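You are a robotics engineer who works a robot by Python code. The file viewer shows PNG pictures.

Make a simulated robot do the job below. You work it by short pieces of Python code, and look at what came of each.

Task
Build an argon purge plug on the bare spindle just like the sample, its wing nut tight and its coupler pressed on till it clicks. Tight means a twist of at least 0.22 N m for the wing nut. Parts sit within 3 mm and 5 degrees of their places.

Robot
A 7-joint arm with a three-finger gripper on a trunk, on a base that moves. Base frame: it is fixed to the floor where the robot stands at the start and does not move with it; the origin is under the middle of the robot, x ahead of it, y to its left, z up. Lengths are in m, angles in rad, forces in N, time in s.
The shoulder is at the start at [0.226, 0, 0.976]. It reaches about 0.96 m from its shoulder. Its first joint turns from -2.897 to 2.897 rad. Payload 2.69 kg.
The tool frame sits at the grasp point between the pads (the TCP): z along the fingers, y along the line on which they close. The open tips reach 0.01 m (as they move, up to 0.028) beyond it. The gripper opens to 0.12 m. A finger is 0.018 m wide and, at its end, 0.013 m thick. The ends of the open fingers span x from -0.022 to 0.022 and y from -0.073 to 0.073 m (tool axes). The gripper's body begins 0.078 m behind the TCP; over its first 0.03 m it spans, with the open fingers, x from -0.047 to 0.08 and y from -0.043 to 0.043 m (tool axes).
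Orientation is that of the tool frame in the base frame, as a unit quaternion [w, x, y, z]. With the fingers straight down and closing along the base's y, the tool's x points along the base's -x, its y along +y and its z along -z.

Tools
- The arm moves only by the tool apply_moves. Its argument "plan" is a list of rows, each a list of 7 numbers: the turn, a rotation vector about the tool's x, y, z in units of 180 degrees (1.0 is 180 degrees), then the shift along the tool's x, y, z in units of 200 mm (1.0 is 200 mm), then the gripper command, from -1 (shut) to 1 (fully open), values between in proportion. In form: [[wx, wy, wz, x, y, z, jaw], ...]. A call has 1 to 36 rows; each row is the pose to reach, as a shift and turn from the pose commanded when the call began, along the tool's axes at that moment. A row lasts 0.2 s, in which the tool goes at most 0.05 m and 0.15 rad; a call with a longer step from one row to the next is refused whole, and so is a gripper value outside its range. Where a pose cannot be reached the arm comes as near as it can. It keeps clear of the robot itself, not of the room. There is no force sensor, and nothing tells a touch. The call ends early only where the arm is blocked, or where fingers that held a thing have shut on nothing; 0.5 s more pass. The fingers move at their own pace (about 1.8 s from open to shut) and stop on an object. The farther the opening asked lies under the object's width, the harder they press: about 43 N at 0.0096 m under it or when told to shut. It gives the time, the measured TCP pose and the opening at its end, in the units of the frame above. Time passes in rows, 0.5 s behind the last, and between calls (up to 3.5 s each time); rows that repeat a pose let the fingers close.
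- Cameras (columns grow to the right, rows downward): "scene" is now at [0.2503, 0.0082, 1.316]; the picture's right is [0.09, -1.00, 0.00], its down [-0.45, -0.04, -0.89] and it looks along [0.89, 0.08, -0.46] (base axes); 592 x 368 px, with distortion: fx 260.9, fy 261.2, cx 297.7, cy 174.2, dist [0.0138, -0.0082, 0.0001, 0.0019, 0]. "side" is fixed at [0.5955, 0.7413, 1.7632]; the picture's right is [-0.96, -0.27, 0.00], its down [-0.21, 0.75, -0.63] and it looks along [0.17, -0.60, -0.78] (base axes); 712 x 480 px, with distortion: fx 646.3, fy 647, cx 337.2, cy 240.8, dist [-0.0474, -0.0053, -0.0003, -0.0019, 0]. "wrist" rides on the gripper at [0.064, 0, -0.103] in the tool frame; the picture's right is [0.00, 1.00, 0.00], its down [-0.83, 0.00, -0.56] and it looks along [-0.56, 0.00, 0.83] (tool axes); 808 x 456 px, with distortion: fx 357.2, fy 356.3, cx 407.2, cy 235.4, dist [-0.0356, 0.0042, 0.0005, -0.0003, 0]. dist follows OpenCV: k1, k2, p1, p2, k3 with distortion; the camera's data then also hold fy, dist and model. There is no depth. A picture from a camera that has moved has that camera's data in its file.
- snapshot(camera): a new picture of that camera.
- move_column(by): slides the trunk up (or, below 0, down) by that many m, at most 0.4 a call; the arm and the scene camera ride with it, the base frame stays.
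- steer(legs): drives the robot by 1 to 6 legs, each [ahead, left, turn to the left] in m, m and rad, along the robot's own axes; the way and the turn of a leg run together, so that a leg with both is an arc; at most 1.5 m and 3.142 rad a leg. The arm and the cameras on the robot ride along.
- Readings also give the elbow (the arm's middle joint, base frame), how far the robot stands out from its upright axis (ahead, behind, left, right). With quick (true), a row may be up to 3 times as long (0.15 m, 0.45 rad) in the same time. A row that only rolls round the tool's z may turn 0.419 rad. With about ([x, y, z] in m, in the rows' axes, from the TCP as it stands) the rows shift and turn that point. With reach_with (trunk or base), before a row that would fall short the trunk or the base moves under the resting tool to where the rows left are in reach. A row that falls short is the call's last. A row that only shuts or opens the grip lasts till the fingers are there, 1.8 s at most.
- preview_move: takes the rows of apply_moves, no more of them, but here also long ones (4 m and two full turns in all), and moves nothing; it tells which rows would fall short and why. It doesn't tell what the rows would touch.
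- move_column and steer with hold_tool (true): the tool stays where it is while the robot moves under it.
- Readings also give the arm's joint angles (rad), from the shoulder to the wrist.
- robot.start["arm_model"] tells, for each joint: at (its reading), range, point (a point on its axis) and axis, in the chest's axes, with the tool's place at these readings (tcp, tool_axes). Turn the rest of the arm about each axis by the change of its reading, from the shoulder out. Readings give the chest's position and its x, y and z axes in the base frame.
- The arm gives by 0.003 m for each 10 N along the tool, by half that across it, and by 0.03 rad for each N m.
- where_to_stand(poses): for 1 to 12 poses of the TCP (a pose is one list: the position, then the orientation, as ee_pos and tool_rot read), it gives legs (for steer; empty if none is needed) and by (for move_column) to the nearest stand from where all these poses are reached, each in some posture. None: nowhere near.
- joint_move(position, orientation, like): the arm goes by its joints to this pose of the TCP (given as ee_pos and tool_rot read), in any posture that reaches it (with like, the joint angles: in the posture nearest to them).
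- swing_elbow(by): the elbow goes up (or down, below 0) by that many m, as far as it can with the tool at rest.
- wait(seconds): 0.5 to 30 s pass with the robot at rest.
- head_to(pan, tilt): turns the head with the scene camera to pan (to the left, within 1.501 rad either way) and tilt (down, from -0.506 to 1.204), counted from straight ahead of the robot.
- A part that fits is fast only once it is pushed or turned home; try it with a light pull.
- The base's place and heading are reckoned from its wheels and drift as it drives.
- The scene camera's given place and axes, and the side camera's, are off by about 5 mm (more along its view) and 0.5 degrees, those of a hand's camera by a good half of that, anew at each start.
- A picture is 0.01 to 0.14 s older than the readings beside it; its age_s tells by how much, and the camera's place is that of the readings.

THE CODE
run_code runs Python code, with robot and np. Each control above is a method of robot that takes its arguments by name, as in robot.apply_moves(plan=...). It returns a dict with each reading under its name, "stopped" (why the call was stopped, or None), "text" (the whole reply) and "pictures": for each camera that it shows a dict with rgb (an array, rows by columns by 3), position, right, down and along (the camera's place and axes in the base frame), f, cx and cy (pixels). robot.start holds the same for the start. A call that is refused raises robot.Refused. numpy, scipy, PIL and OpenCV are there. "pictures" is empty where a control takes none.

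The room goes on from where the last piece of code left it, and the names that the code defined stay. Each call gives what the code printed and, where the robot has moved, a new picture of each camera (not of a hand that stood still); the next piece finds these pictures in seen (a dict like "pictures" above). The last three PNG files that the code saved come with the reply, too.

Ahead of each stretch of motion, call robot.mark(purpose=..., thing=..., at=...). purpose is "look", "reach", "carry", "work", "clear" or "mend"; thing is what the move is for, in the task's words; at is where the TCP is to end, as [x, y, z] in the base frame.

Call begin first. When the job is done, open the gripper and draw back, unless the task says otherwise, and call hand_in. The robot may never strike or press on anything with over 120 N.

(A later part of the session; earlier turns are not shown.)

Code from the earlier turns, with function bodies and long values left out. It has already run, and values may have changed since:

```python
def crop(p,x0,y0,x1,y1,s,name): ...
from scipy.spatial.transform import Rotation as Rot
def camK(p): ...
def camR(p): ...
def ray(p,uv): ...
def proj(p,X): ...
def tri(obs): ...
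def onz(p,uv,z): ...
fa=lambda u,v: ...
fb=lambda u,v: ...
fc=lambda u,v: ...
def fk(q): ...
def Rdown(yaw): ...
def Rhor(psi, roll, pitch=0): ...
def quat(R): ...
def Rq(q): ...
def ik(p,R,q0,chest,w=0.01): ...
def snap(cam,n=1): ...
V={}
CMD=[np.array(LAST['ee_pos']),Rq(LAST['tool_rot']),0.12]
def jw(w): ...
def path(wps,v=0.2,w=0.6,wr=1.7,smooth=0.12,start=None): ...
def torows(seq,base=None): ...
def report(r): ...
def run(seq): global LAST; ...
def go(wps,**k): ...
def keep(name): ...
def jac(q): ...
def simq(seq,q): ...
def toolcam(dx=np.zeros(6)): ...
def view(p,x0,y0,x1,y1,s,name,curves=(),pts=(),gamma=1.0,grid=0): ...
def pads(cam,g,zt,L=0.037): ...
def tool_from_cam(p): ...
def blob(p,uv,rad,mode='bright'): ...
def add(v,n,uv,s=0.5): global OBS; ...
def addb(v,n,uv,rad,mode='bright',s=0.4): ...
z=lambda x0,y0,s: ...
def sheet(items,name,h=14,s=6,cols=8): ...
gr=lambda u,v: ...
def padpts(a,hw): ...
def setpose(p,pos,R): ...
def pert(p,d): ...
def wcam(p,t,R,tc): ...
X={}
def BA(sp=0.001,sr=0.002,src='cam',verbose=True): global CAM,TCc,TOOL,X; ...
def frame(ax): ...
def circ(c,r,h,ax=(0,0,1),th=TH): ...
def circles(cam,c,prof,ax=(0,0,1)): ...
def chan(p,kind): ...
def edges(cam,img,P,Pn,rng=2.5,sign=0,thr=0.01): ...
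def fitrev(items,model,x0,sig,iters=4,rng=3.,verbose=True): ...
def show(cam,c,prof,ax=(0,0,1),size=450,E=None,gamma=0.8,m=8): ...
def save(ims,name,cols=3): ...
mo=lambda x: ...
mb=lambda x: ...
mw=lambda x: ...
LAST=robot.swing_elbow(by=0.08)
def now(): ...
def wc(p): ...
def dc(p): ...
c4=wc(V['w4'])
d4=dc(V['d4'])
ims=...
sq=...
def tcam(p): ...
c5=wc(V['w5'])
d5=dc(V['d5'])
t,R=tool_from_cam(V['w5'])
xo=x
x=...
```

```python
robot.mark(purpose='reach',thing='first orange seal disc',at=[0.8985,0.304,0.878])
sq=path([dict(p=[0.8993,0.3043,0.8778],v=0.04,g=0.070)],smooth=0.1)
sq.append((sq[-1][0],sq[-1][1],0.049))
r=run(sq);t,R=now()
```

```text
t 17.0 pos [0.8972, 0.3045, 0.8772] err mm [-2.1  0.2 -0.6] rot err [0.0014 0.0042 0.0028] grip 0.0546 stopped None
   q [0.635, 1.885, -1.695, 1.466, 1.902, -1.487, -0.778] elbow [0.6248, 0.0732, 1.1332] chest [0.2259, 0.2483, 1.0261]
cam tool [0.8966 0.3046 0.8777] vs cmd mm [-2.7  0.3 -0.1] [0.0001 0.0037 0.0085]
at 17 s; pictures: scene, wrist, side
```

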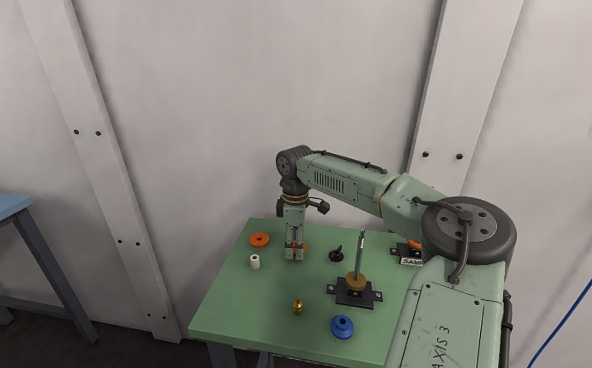

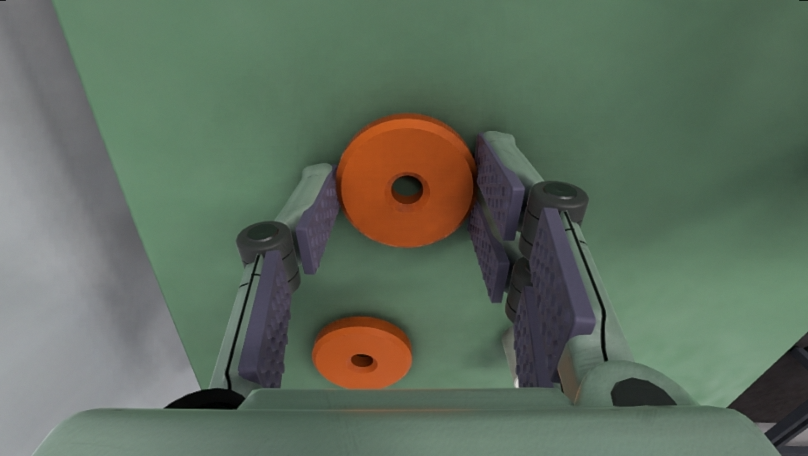

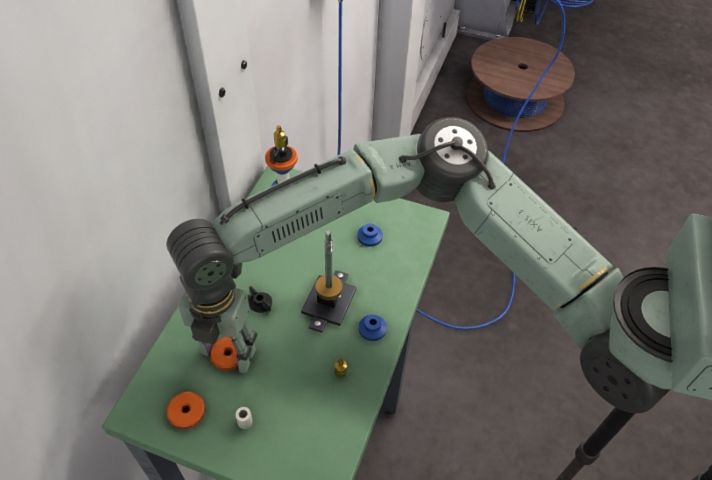

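```python
keep('6')
robot.mark(purpose='carry',thing='first orange seal disc',at=[0.771,0.161,0.962])
r=go([dict(p=[0.897,0.301,0.93],v=0.15),dict(p=[0.825,0.245,1.055]),dict(p=[0.7725,0.198,1.07],v=0.15)])
t,R=now()
```

```text
t 19.4 pos [0.7695, 0.1995, 1.0696] err mm [-3.   1.5 -0.4] rot err [0.0042 0.0014 0.0028] grip 0.0546 stopped None
   q [1.077, 2.018, -1.201, 1.695, 2.084, -1.843, -0.801] elbow [0.5036, -0.0205, 1.1947] chest [0.2259, 0.2483, 1.0257]
cam tool [0.7713 0.1982 1.0702] vs cmd mm [-1.2  0.2  0.2] [0.0024 0.0017 0.0081]
at 19 s; pictures: scene, wrist, side
```

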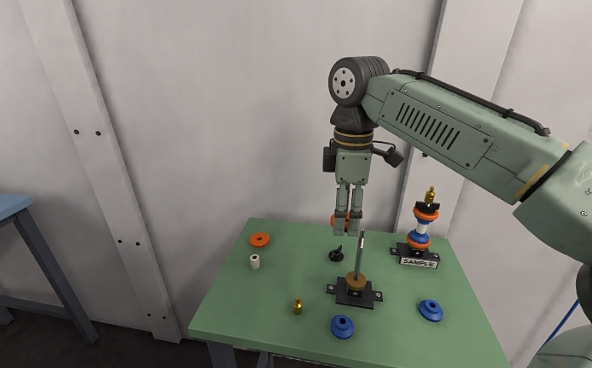

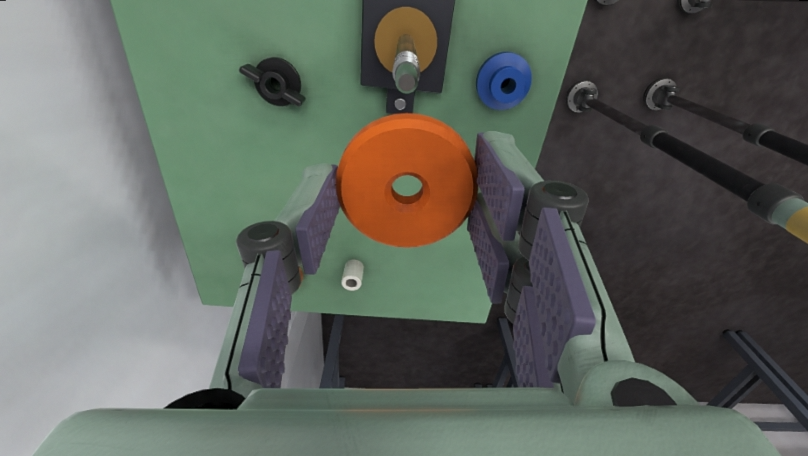

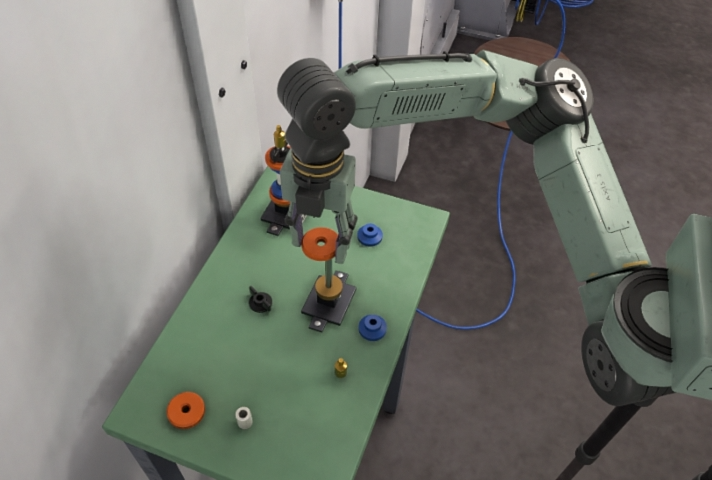

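```python
keep('7')
c7=wc(V['w7'])
view(V['w7'],360,0,450,120,9,'a.png',grid=10,gamma=.8)
def fitcirc(cam,c,r,kind,sign,rng=4,mask=None,sr=.001):
    m=lambda x:(np.r_[x[:2],c[2]],[(x[2],0)],(0,0,1))
    it=(cam,kind,sign,[0],'all')+((mask,) if mask else ())
    x,E=fitrev([it],m,[c[0],c[1],r],[.004,.004,sr],rng=rng,verbose=False);return np.r_[x[:2],c[2]],x[2]
def addc(v,cam,n,r,kind,sign,s=.3,**k):
    c,rr=fitcirc(cam,X[n],r,kind,sign,**k);add(v,n,proj(cam,c)[0],s);print(v,n,((c-X[n])*1000).round(1),round(rr*1000,2));return show(cam,c,[(rr,0)],size=300)
ims=[addc('w7',c7,'blueL',.006,'Y',-1),addc('w7',c7,'white',.006,'Y',-1,rng=3),addc('w7',c7,'flange',.022,'Y',1),addc('w7',c7,'nut',.006,'lum',-1,rng=3),addc('w2',CAM['w2'],'flange',.022,'Y',1),addc('w2',CAM['w2'],'nut',.006,'lum',-1,rng=2),addc('w2',CAM['w2'],'white',.006,'Y',-1,rng=2),addc('w2',CAM['w2'],'blueR',.006,'Y',-1,rng=2)]
addb('w7','sc1',(400,104),8)
save(ims,'b.png',4)
view(V['w7'],325,105,490,255,7,'c.png',grid=10,gamma=.8)
```

```text
w7 blueL [ 0.3 -0.1  0. ] 6.11
w7 white [-0.4 -0.4  0. ] 6.12
w7 flange [0.3 0.3 0. ] 22.02
w7 nut [-1.2  0.5  0. ] 6.16
w2 flange [0.4 0.1 0. ] 22.16
w2 nut [-0.7  0.   0. ] 5.88
w2 white [-0.1 -0.1  0. ] 6.28
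w2 blueR [0.1 0.  0. ] 6.12
at 19 s; pictures: a.png, b.png, c.png
```

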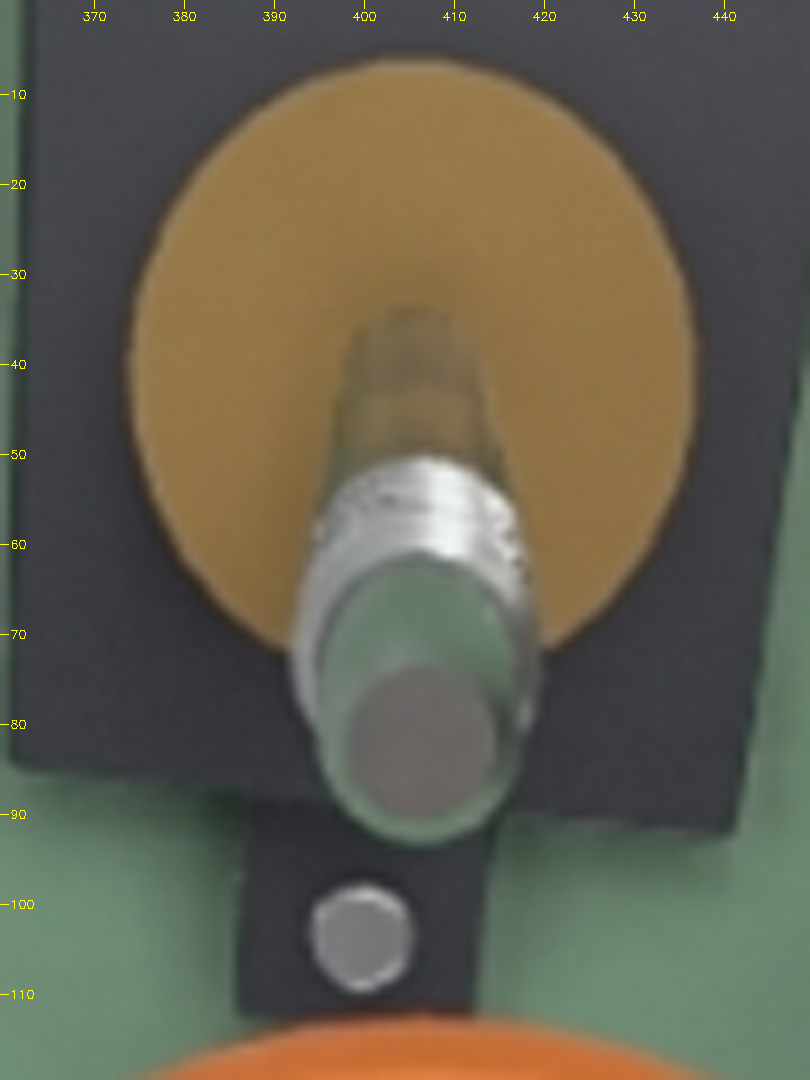

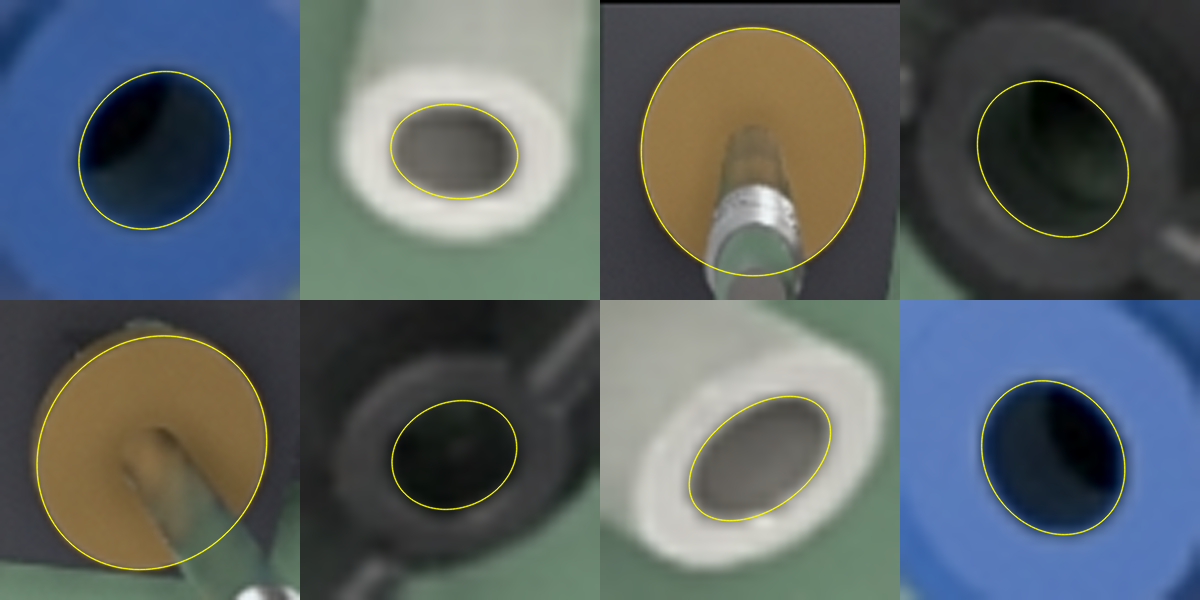

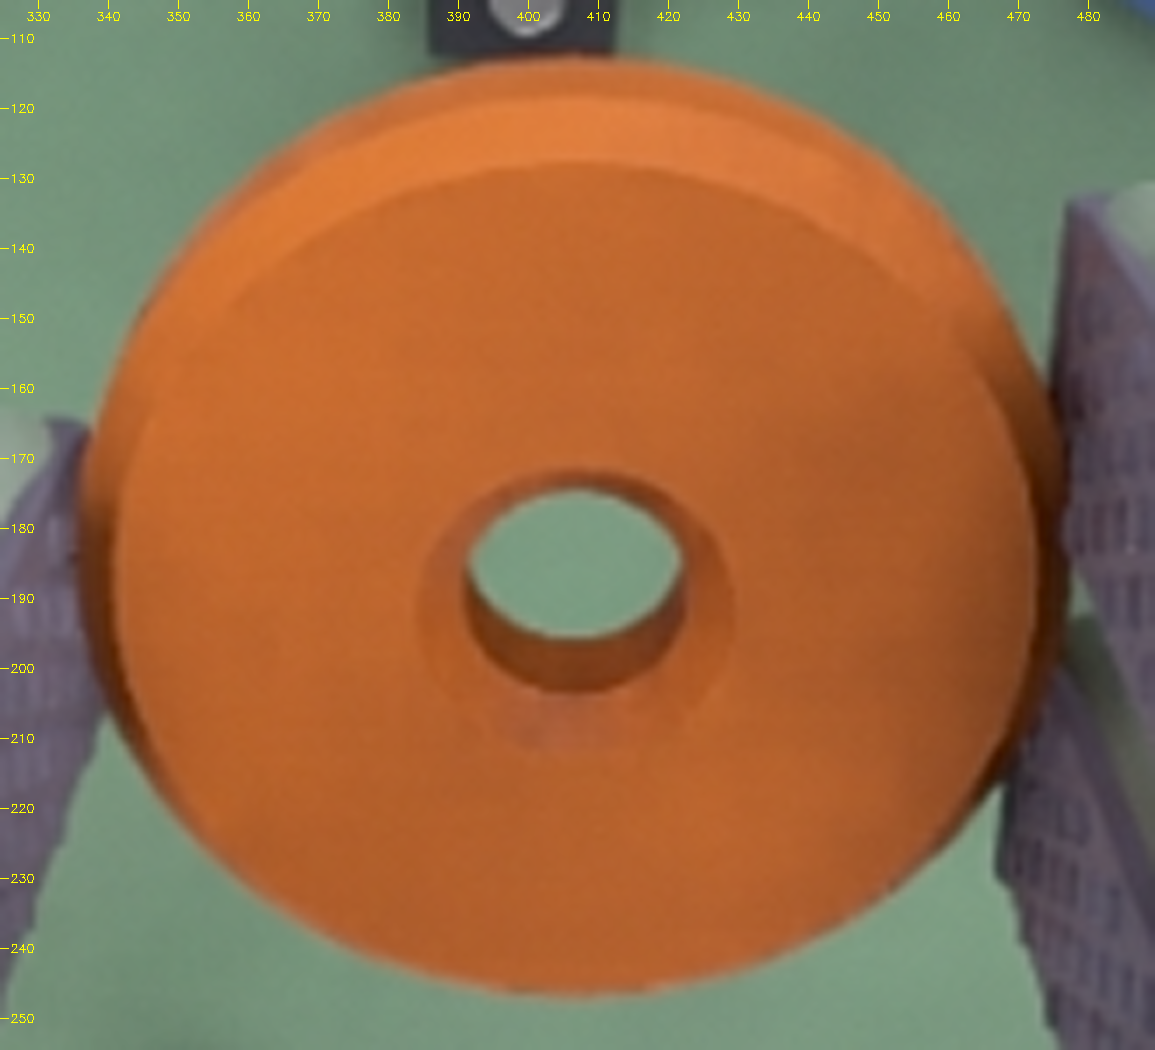

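```python
add('w7','tip',z(360,0,9)(421,742),.3)
BA(sp=.0012,sr=.003)
c7=CAM['w7'];t,R=TOOL['w7']
PO=lambda R_=.028,T=.012,ch=.0025:[(R_-ch,0),(R_,-ch),(R_,-T+ch),(R_-ch,-T),(.0062,-ch),(.0062,-T+ch)]
mo2=lambda x:(x[:3],PO(x[5],x[6]),(x[3],x[4],1))
c0=t+R@[0,0,0.018]
its=[(c7,'RG',1,[0,1,2,3],'sil',lambda e:np.abs(e[:,0]-406)<62),(c7,'Y',0,[0],'all',lambda e:(e[:,1]<215)),(c7,'Y',0,[1],'all',lambda e:(e[:,1]<135)),(c7,'Y',-1,[4],'all',lambda e:e[:,1]>192),(c7,'Y',1,[5],'all',lambda e:e[:,1]>187),(dc(V['d7']),'RG',1,[0,1,2,3],'sil',lambda e:e[:,0]<334)]
x,E=fitrev(its,mo2,[*c0,0,0,.028,.012],[.003,.003,.003,.02,.02,.0005,.001],rng=2.5)
print('in tool',R.T@(x[:3]-t),'tool',t,'tip',X['tip'],'delta',X['tip']-x[:3])
save([show(c7,*mo2(x),size=650),show(dc(V['d7']),*mo2(x),size=650)],'a.png',2)
```

```text
cost 28.374020602587056 147
blueL [0.6876 0.1942 0.8694] [0.8 0.8 1.6]
blueR [0.7389 0.0058 0.8694] [0.8 0.8 1.6]
coupler [0.7163 0.285  0.8868] [0.8 1.  1.6]
flange [0.7714 0.1611 0.8932] [0.7 0.7 1.7]
nut [0.8814 0.196  0.8634] [1.  0.9 1.9]
or1 [0.9167 0.3118 0.8584] [1.  1.  1.8]
or1b [0.8983 0.3041 0.8588] [0.9 1.  2.1]
or2 [0.9224 0.4116 0.8585] [1.  1.4 1.7]
samp_top [ 0.9068 -0.0127  1.0569] [1.1 0.9 1.3]
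sc1 [0.776  0.213  0.8546] [0.7 0.8 1.6]
sc2 [0.7664 0.1089 0.8546] [0.8 0.7 1.7]
sc3 [0.9116 0.0395 0.8546] [1.1 0.9 1.7]
sc4 [ 0.902  -0.0651  0.8547] [1.2 1.  1.7]
tip [0.7713 0.161  1.0302] [0.7 0.7 1.3]
white [0.8315 0.4024 0.8767] [0.8 1.2 1.5]
dm [-0.0039  0.0022  0.003   0.0008 -0.0001  0.0032]
s0 [-0.0015 -0.0006  0.0001 -0.0018 -0.0006 -0.0012]
s2 [ 0.0007 -0.0001 -0.0004  0.0006  0.0004  0.    ]
w1 [ 0.0009 -0.0013 -0.0005  0.0015 -0.0004 -0.0024]
w2 [ 0.0002  0.0002  0.     -0.0017 -0.0008 -0.0016]
w3 [-0.0014  0.0002  0.      0.0001  0.0007 -0.0002]
w5 [-0.0001  0.0008 -0.0002 -0.0004  0.0012 -0.0003]
w7 [ 0.0001  0.0001  0.0008 -0.0007  0.001  -0.0007]
he [ 0.0018  0.0003 -0.0025 -0.0029 -0.007   0.0011] [0.0004 0.0004 0.001  0.0016 0.002  0.0017] sc [ 0.0046 -0.0021 -0.0035 -0.0004  0.0017 -0.0035]
pads 0.008798017249765745 [[ 0.06    0.0618  0.0101 -0.036   0.    ]
 [ 0.0367  0.0386  0.0249 -0.0211  0.    ]]
res s2 tip [ 0.19 -0.89]
fit [ 770.98  197.19 1052.83   -4.41    1.74   27.99   11.68] sd [0.03 0.06 0.12 4.1  3.47 0.04 0.12] med 0.18 386
in tool [0.0012 0.0004 0.0181] tool [0.7714 0.1983 1.0709] tip [0.7713 0.161  1.0302] delta [ 0.0003 -0.0362 -0.0227]
at 19 s; pictures: a.png
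```

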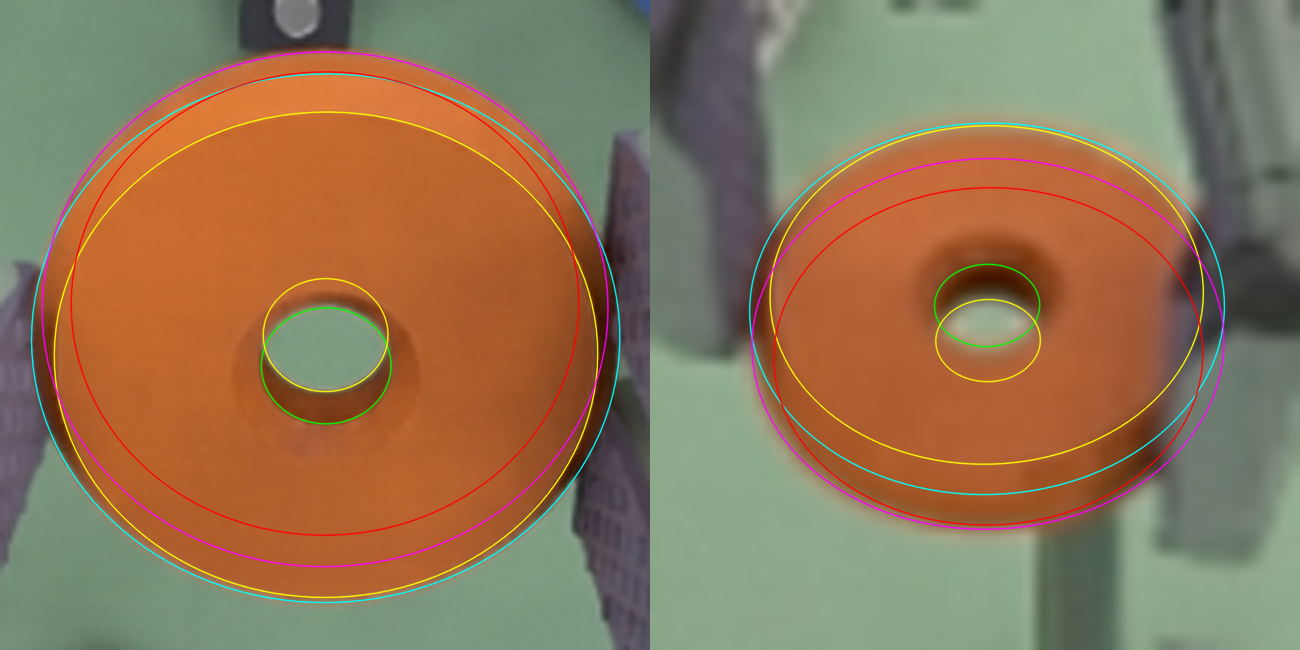

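```python
CMD[0]=TOOL['w7'][0].copy();CMD[1]=Rot.from_rotvec([0.0005,0.0015,0.003]).as_matrix()@CMD[1]
HO=R.T@(x[:3]-t)
SP=X['tip'].copy()
def at_sp(h,zt,R=None):
    R=Rdown(90) if R is None else R
    p=SP-R@h;p[2]=zt;return p
r=go([dict(p=at_sp(HO,1.068),R=Rdown(90),v=0.07),dict(p=at_sp(HO,1.062),v=0.015),dict(p=at_sp(HO,1.045),v=0.03)],smooth=0.1)
t,R=now()
```

```text
t 21.6 pos [0.7709, 0.1649, 1.0441] err mm [-0.8  2.7 -0.9] rot err [ 0.0042 -0.0042 -0.0057] grip 0.0546 stopped None
   q [1.155, 1.97, -1.225, 1.735, 2.035, -1.81, -0.859] elbow [0.4873, -0.0374, 1.1801] chest [0.2259, 0.2483, 1.0263]
cam tool [0.7712 0.1627 1.0442] vs cmd mm [-0.5  0.5 -0.8] [ 0.0011 -0.0049  0.0006]
at 22 s; pictures: scene, wrist, side
```

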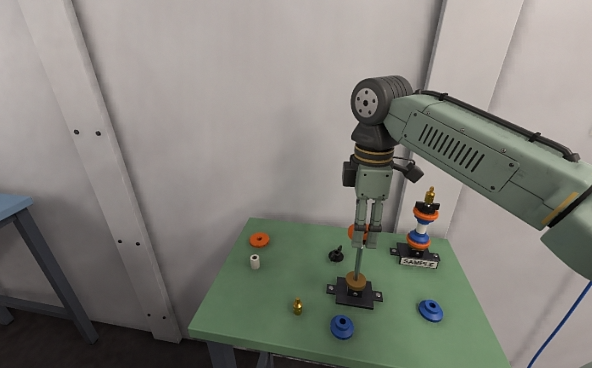

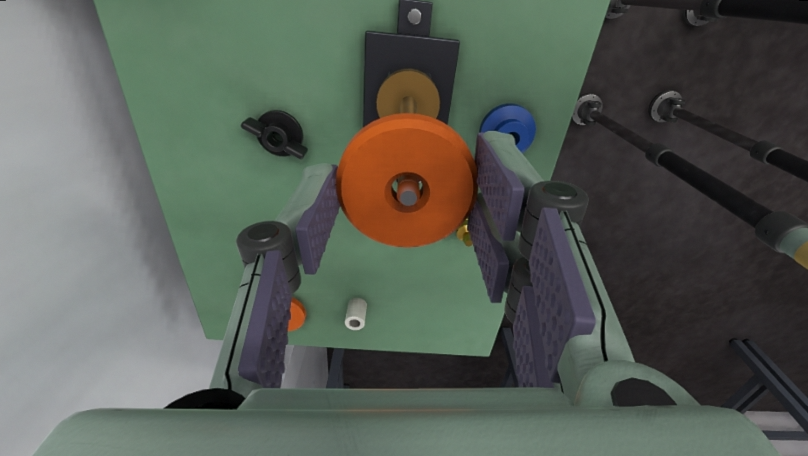

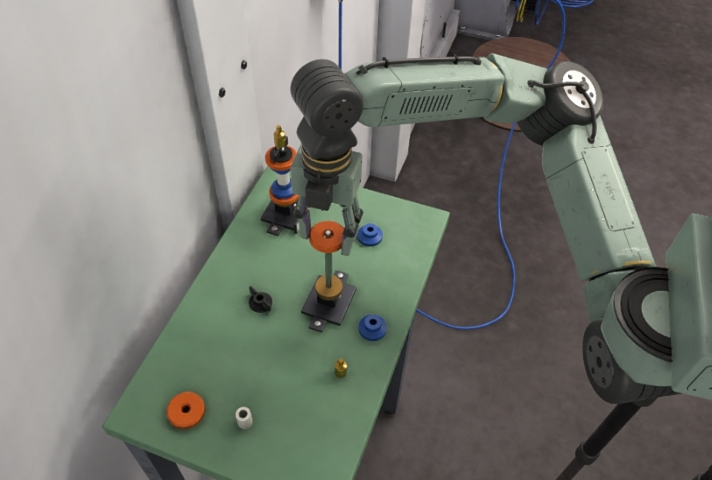

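```python
keep('8')
c8=wc(V['w8']);t,R=tool_from_cam(V['w8'])
ims=[addc('w8',c8,'white',.006,'Y',-1,rng=3),addc('w8',c8,'flange',.022,'Y',1,mask=lambda e:e[:,1]<112,sr=.0001),addc('w8',c8,'nut',.006,'lum',-1,rng=3)]
addb('w8','sc2',(415,16),9)
save(ims,'b.png')
view(V['w8'],380,165,435,220,16,'a.png',circles(c8,SP,[(.003,0)])+circles(c8,t+R@HO,[(.0062,-.0025),(.003,.004)]),grid=5,gamma=.7)
```

```text
w8 white [-1.2  0.2  0. ] 6.12
w8 flange [-0.8  0.3  0. ] 22.06
w8 nut [-1.1  0.2  0. ] 6.18
at 22 s; pictures: b.png, a.png
```

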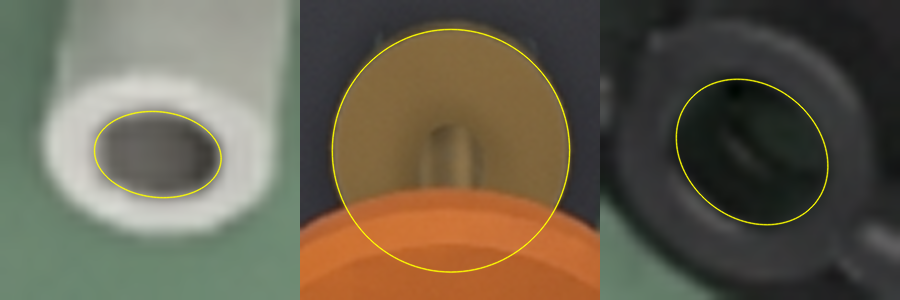

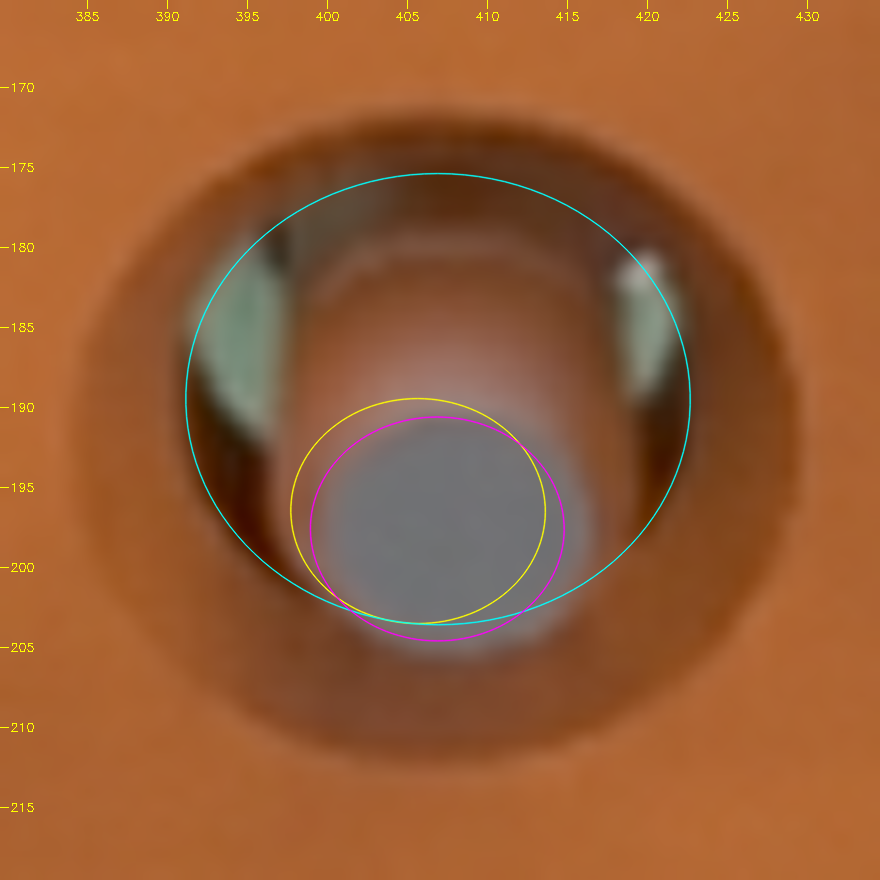

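```python
add('w8','tip',z(380,165,16)(455,538),.3)
r=go([dict(p=at_sp(HO,1.03)+[-.0003,0,0],v=0.03),dict(p=at_sp(HO,0.959)+[-.0003,0,0],v=0.06)],smooth=0.1)
t,R=now()
```

```text
t 24.1 pos [0.7709, 0.164, 0.9587] err mm [-0.5  1.8 -0.3] rot err [ 0.0042 -0.0042 -0.0057] grip 0.0546 stopped None
   q [1.182, 1.866, -1.342, 1.876, 1.923, -1.684, -0.819] elbow [0.4865, -0.0546, 1.1403] chest [0.2259, 0.2483, 1.0264]
cam tool [0.7715 0.1623 0.9574] vs cmd mm [ 0.1  0.1 -1.6] [ 0.0018 -0.0036 -0.0001]
at 24 s; pictures: scene, wrist, side
```

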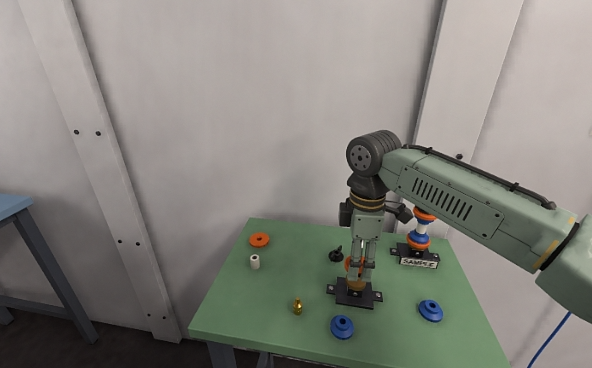

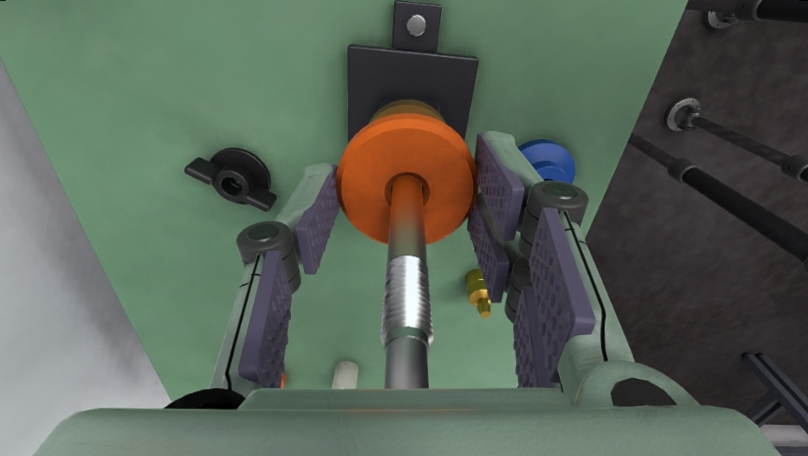

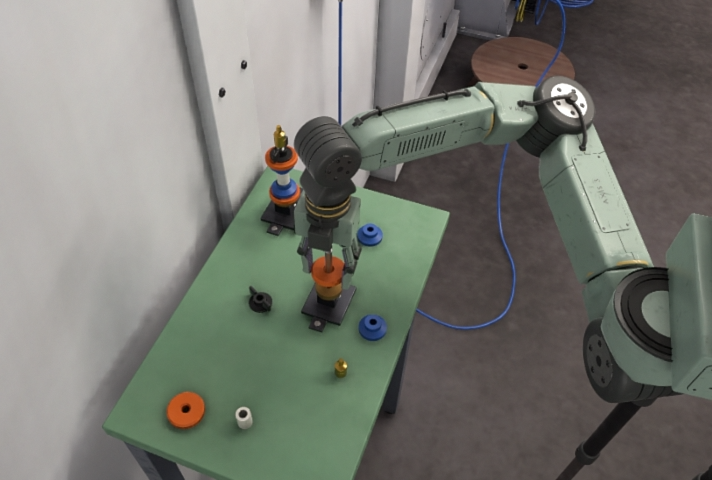

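```python
keep('9')
robot.mark(purpose='clear',thing='first orange seal disc',at=[0.7714,0.162,0.959])
run([(CMD[0],CMD[1],0.066)])
robot.mark(purpose='reach',thing='first blue cone',at=[0.6876,0.1942,0.891])
r=go([dict(p=[0.770,0.205,0.985],v=0.12),dict(p=[0.692,0.2,0.975],v=0.15,g=0.056),dict(p=[0.6876,0.1942,0.912],v=0.1,g=0.048)],smooth=0.1)
t,R=now()
```

```text
t 24.6 pos [0.7709, 0.1639, 0.9586] err mm [-0.5  1.7 -0.4] rot err [ 0.0042 -0.0042 -0.0057] grip 0.0661 stopped None
   q [1.182, 1.866, -1.342, 1.876, 1.923, -1.684, -0.819] elbow [0.4889, -0.059, 1.1399] chest [0.226, 0.2483, 1.0264]
t 27.1 pos [0.686, 0.1946, 0.9106] err mm [-1.6  0.4 -1.4] rot err [ 0.0028 -0.0057  0.0028] grip 0.0478 stopped None
   q [1.307, 1.82, -1.333, 2.22, 1.909, -1.597, -0.627] elbow [0.4501, -0.0777, 1.1229] chest [0.2242, 0.249, 1.0253]
cam tool [0.6877 0.1926 0.9122] vs cmd mm [ 0.1 -1.6  0.2] [ 0.0028 -0.0058  0.0052]
at 27 s; pictures: scene, wrist, side
```

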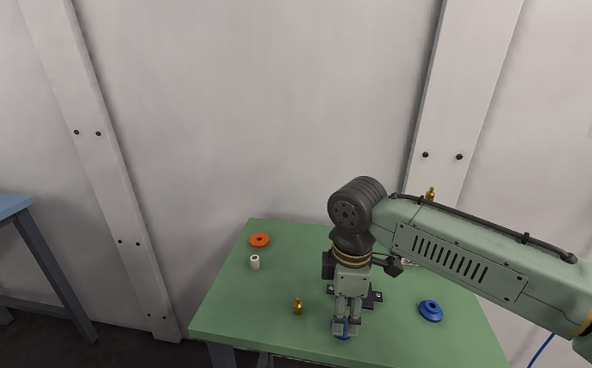

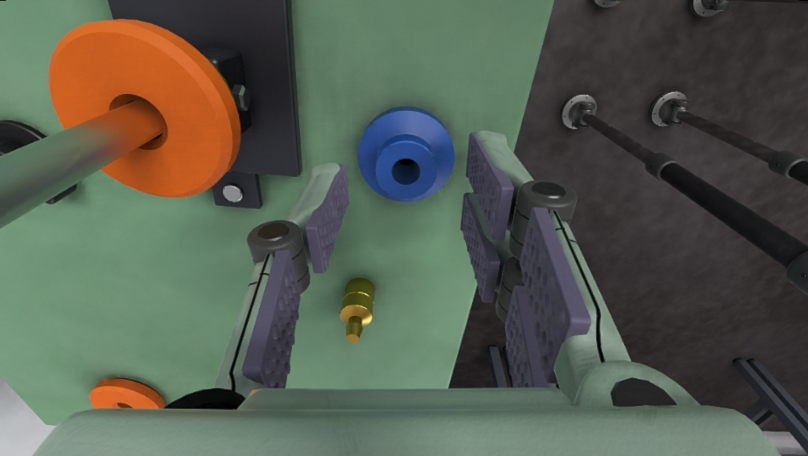

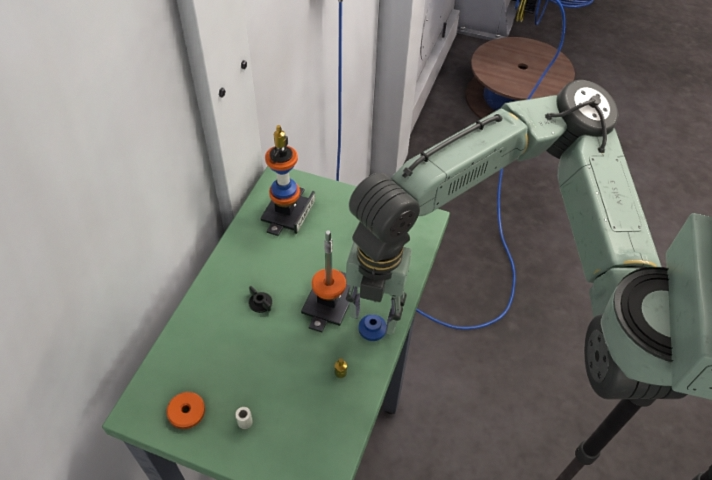

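```python
keep('10')
c=wc(V['w10']);t,R=tool_from_cam(V['w10']);d=dc(V['d10'])
addb('w10','sc1',(233,193),14)
its=[(c,'Y',-1,[3],'all',lambda e:e[:,1]<135),(c,'Y',-1,[2],'all',lambda e:e[:,1]>165),(c,'Y',1,[2],'all',lambda e:e[:,1]<125),(c,'Y',-1,[1],'all',lambda e:e[:,1]<145),(c,'Y',1,[0],'all'),(c,'Y',-1,[4],'all'),(d,'Y',-1,[4],'all')]
x,E=fitrev(its,mb,[*X['blueL']+[0,-.0008,0],.0137,.023,.007,.016,.022,.0061],[.002]*9,rng=2.5);xb=x
print('in tool',R.T@(x[:3]-t));add('w10','blueL',proj(c,x[:3])[0],.3)
ims=[show(c,*mb(x),size=650)]
x,E=fitrev([(c,'RG',1,[0,1,2,3],'sil'),(d,'RG',1,[0,1,2,3],'sil')],mo2,[*SP[:2],0.905,0,0,.028,.012],[.002,.002,.003,.02,.02,.0001,.0001])
save(ims+[show(c,*mo2(x),size=650)],'a.png',2)
view(V['w10'],350,100,460,205,8,'b.png',gamma=.8)
view(V['w9'],175,135,290,220,10,'c.png',gamma=.5)
```

```text
fit [688.04 193.86 868.67  14.15  23.37   9.23  14.05  21.53   6.33] sd [0.03 0.12 0.25 0.08 0.05 0.33 0.15 0.31 0.03] med 0.34 491
in tool [-0.0012 -0.0001  0.0435]
fit [772.62 160.16 905.78   6.59 -16.95  28.26  12.  ] sd [0.17 0.08 0.23 6.54 7.04 0.07 0.1 ] med 0.54 232
at 27 s; pictures: a.png, b.png, c.png
```

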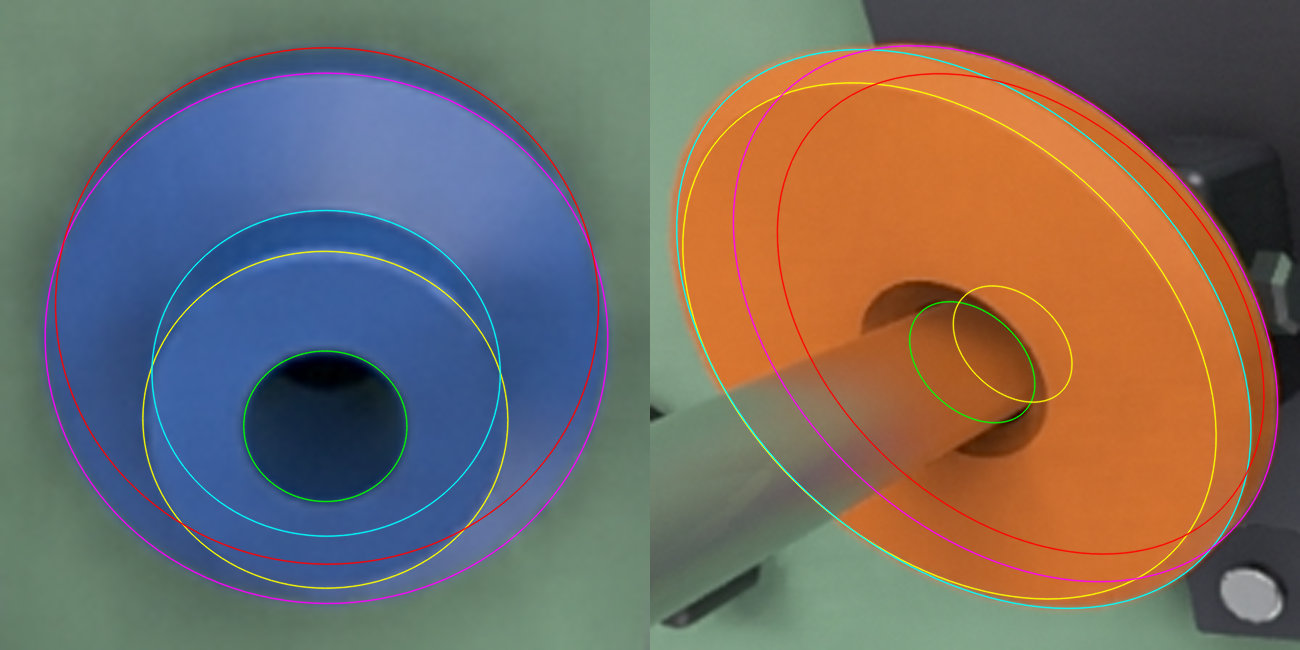

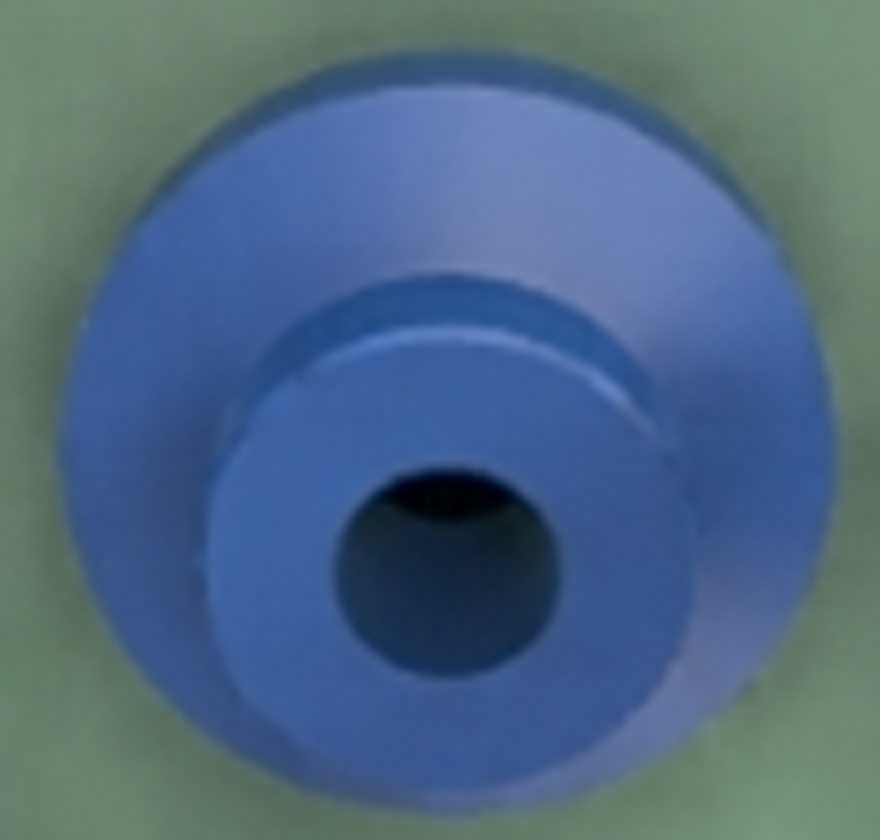

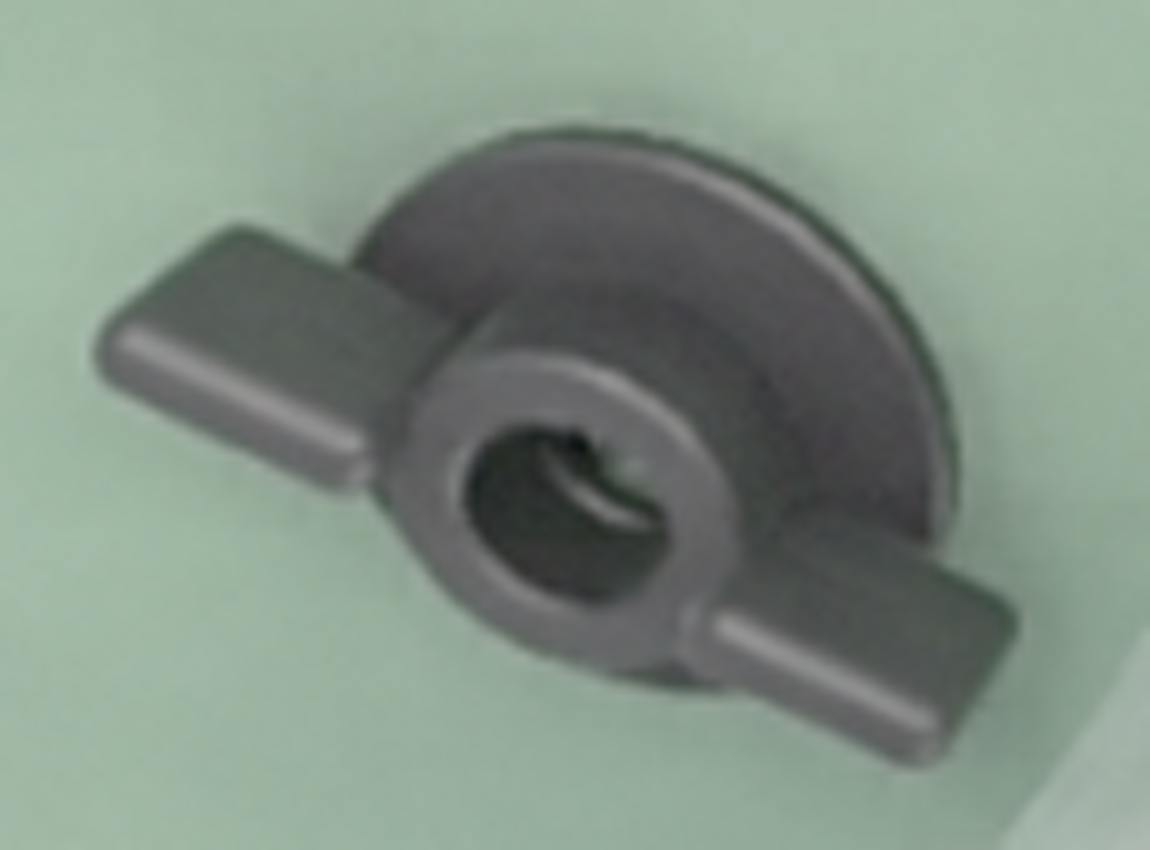

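```python
sq=path([dict(p=[0.6877,0.1953,0.8897],v=0.045,g=0.042)],smooth=0.1)
sq.append((sq[-1][0],sq[-1][1],0.020))
r=run(sq);t,R=now()
```

```text
t 29.0 pos [0.6877, 0.1961, 0.8912] err mm [0.  0.8 1.5] rot err [ 0.0042 -0.0042 -0.0057] grip 0.0269 stopped None
   q [1.299, 1.792, -1.381, 2.234, 1.861, -1.576, -0.609] elbow [0.453, -0.0836, 1.1095] chest [0.224, 0.249, 1.0254]
cam tool [0.6881 0.1949 0.8907] vs cmd mm [ 0.4 -0.4  1. ] [-0.0002 -0.0037 -0.0006]
at 29 s; pictures: scene, wrist, side
```

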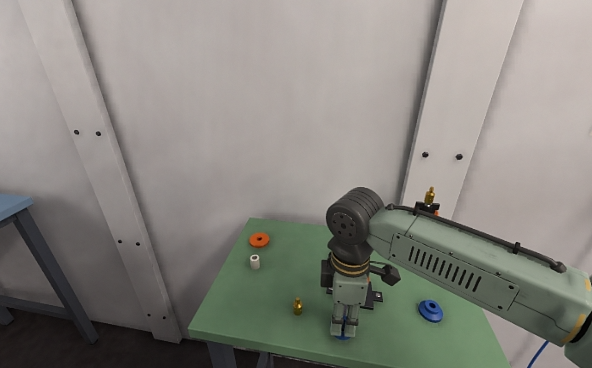

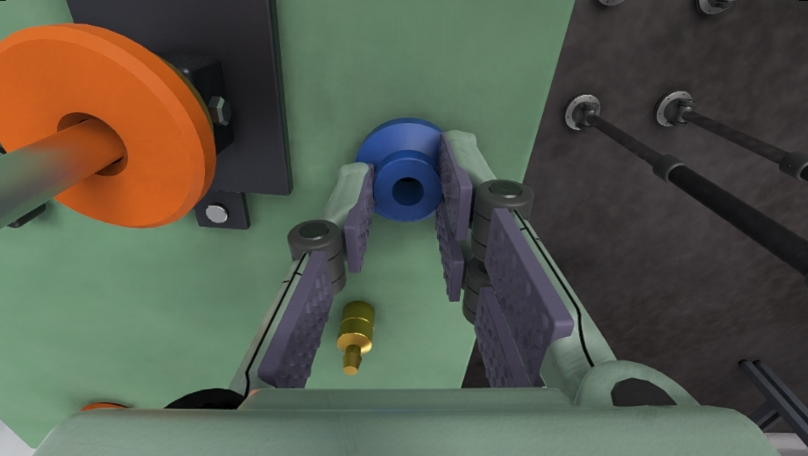

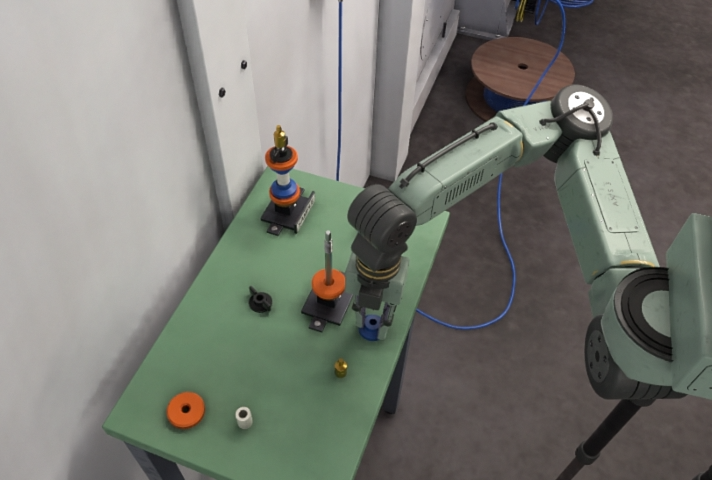

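```python
keep('11')
robot.mark(purpose='carry',thing='first blue cone',at=[0.771,0.161,0.958])
r=go([dict(p=[0.688,0.195,0.93],v=0.12),dict(p=[0.695,0.192,1.05]),dict(p=[0.72,0.182,1.095],v=0.15),dict(p=[0.772,0.1612,1.088],v=0.1),dict(p=[0.772,0.1612,1.079],v=0.03)],smooth=0.1)
t,R=now()
```

```text
t 32.1 pos [0.7729, 0.1616, 1.0774] err mm [ 0.9  0.4 -1.6] rot err [ 0.0071 -0.0042 -0.0057] grip 0.0269 stopped None
   q [1.134, 1.998, -1.182, 1.665, 2.059, -1.874, -0.876] elbow [0.492, -0.029, 1.1884] chest [0.2242, 0.249, 1.0255]
cam tool [0.7708 0.1605 1.0783] vs cmd mm [-1.2 -0.7 -0.7] [ 0.003  -0.0032 -0.0017]
at 32 s; pictures: scene, wrist, side
```

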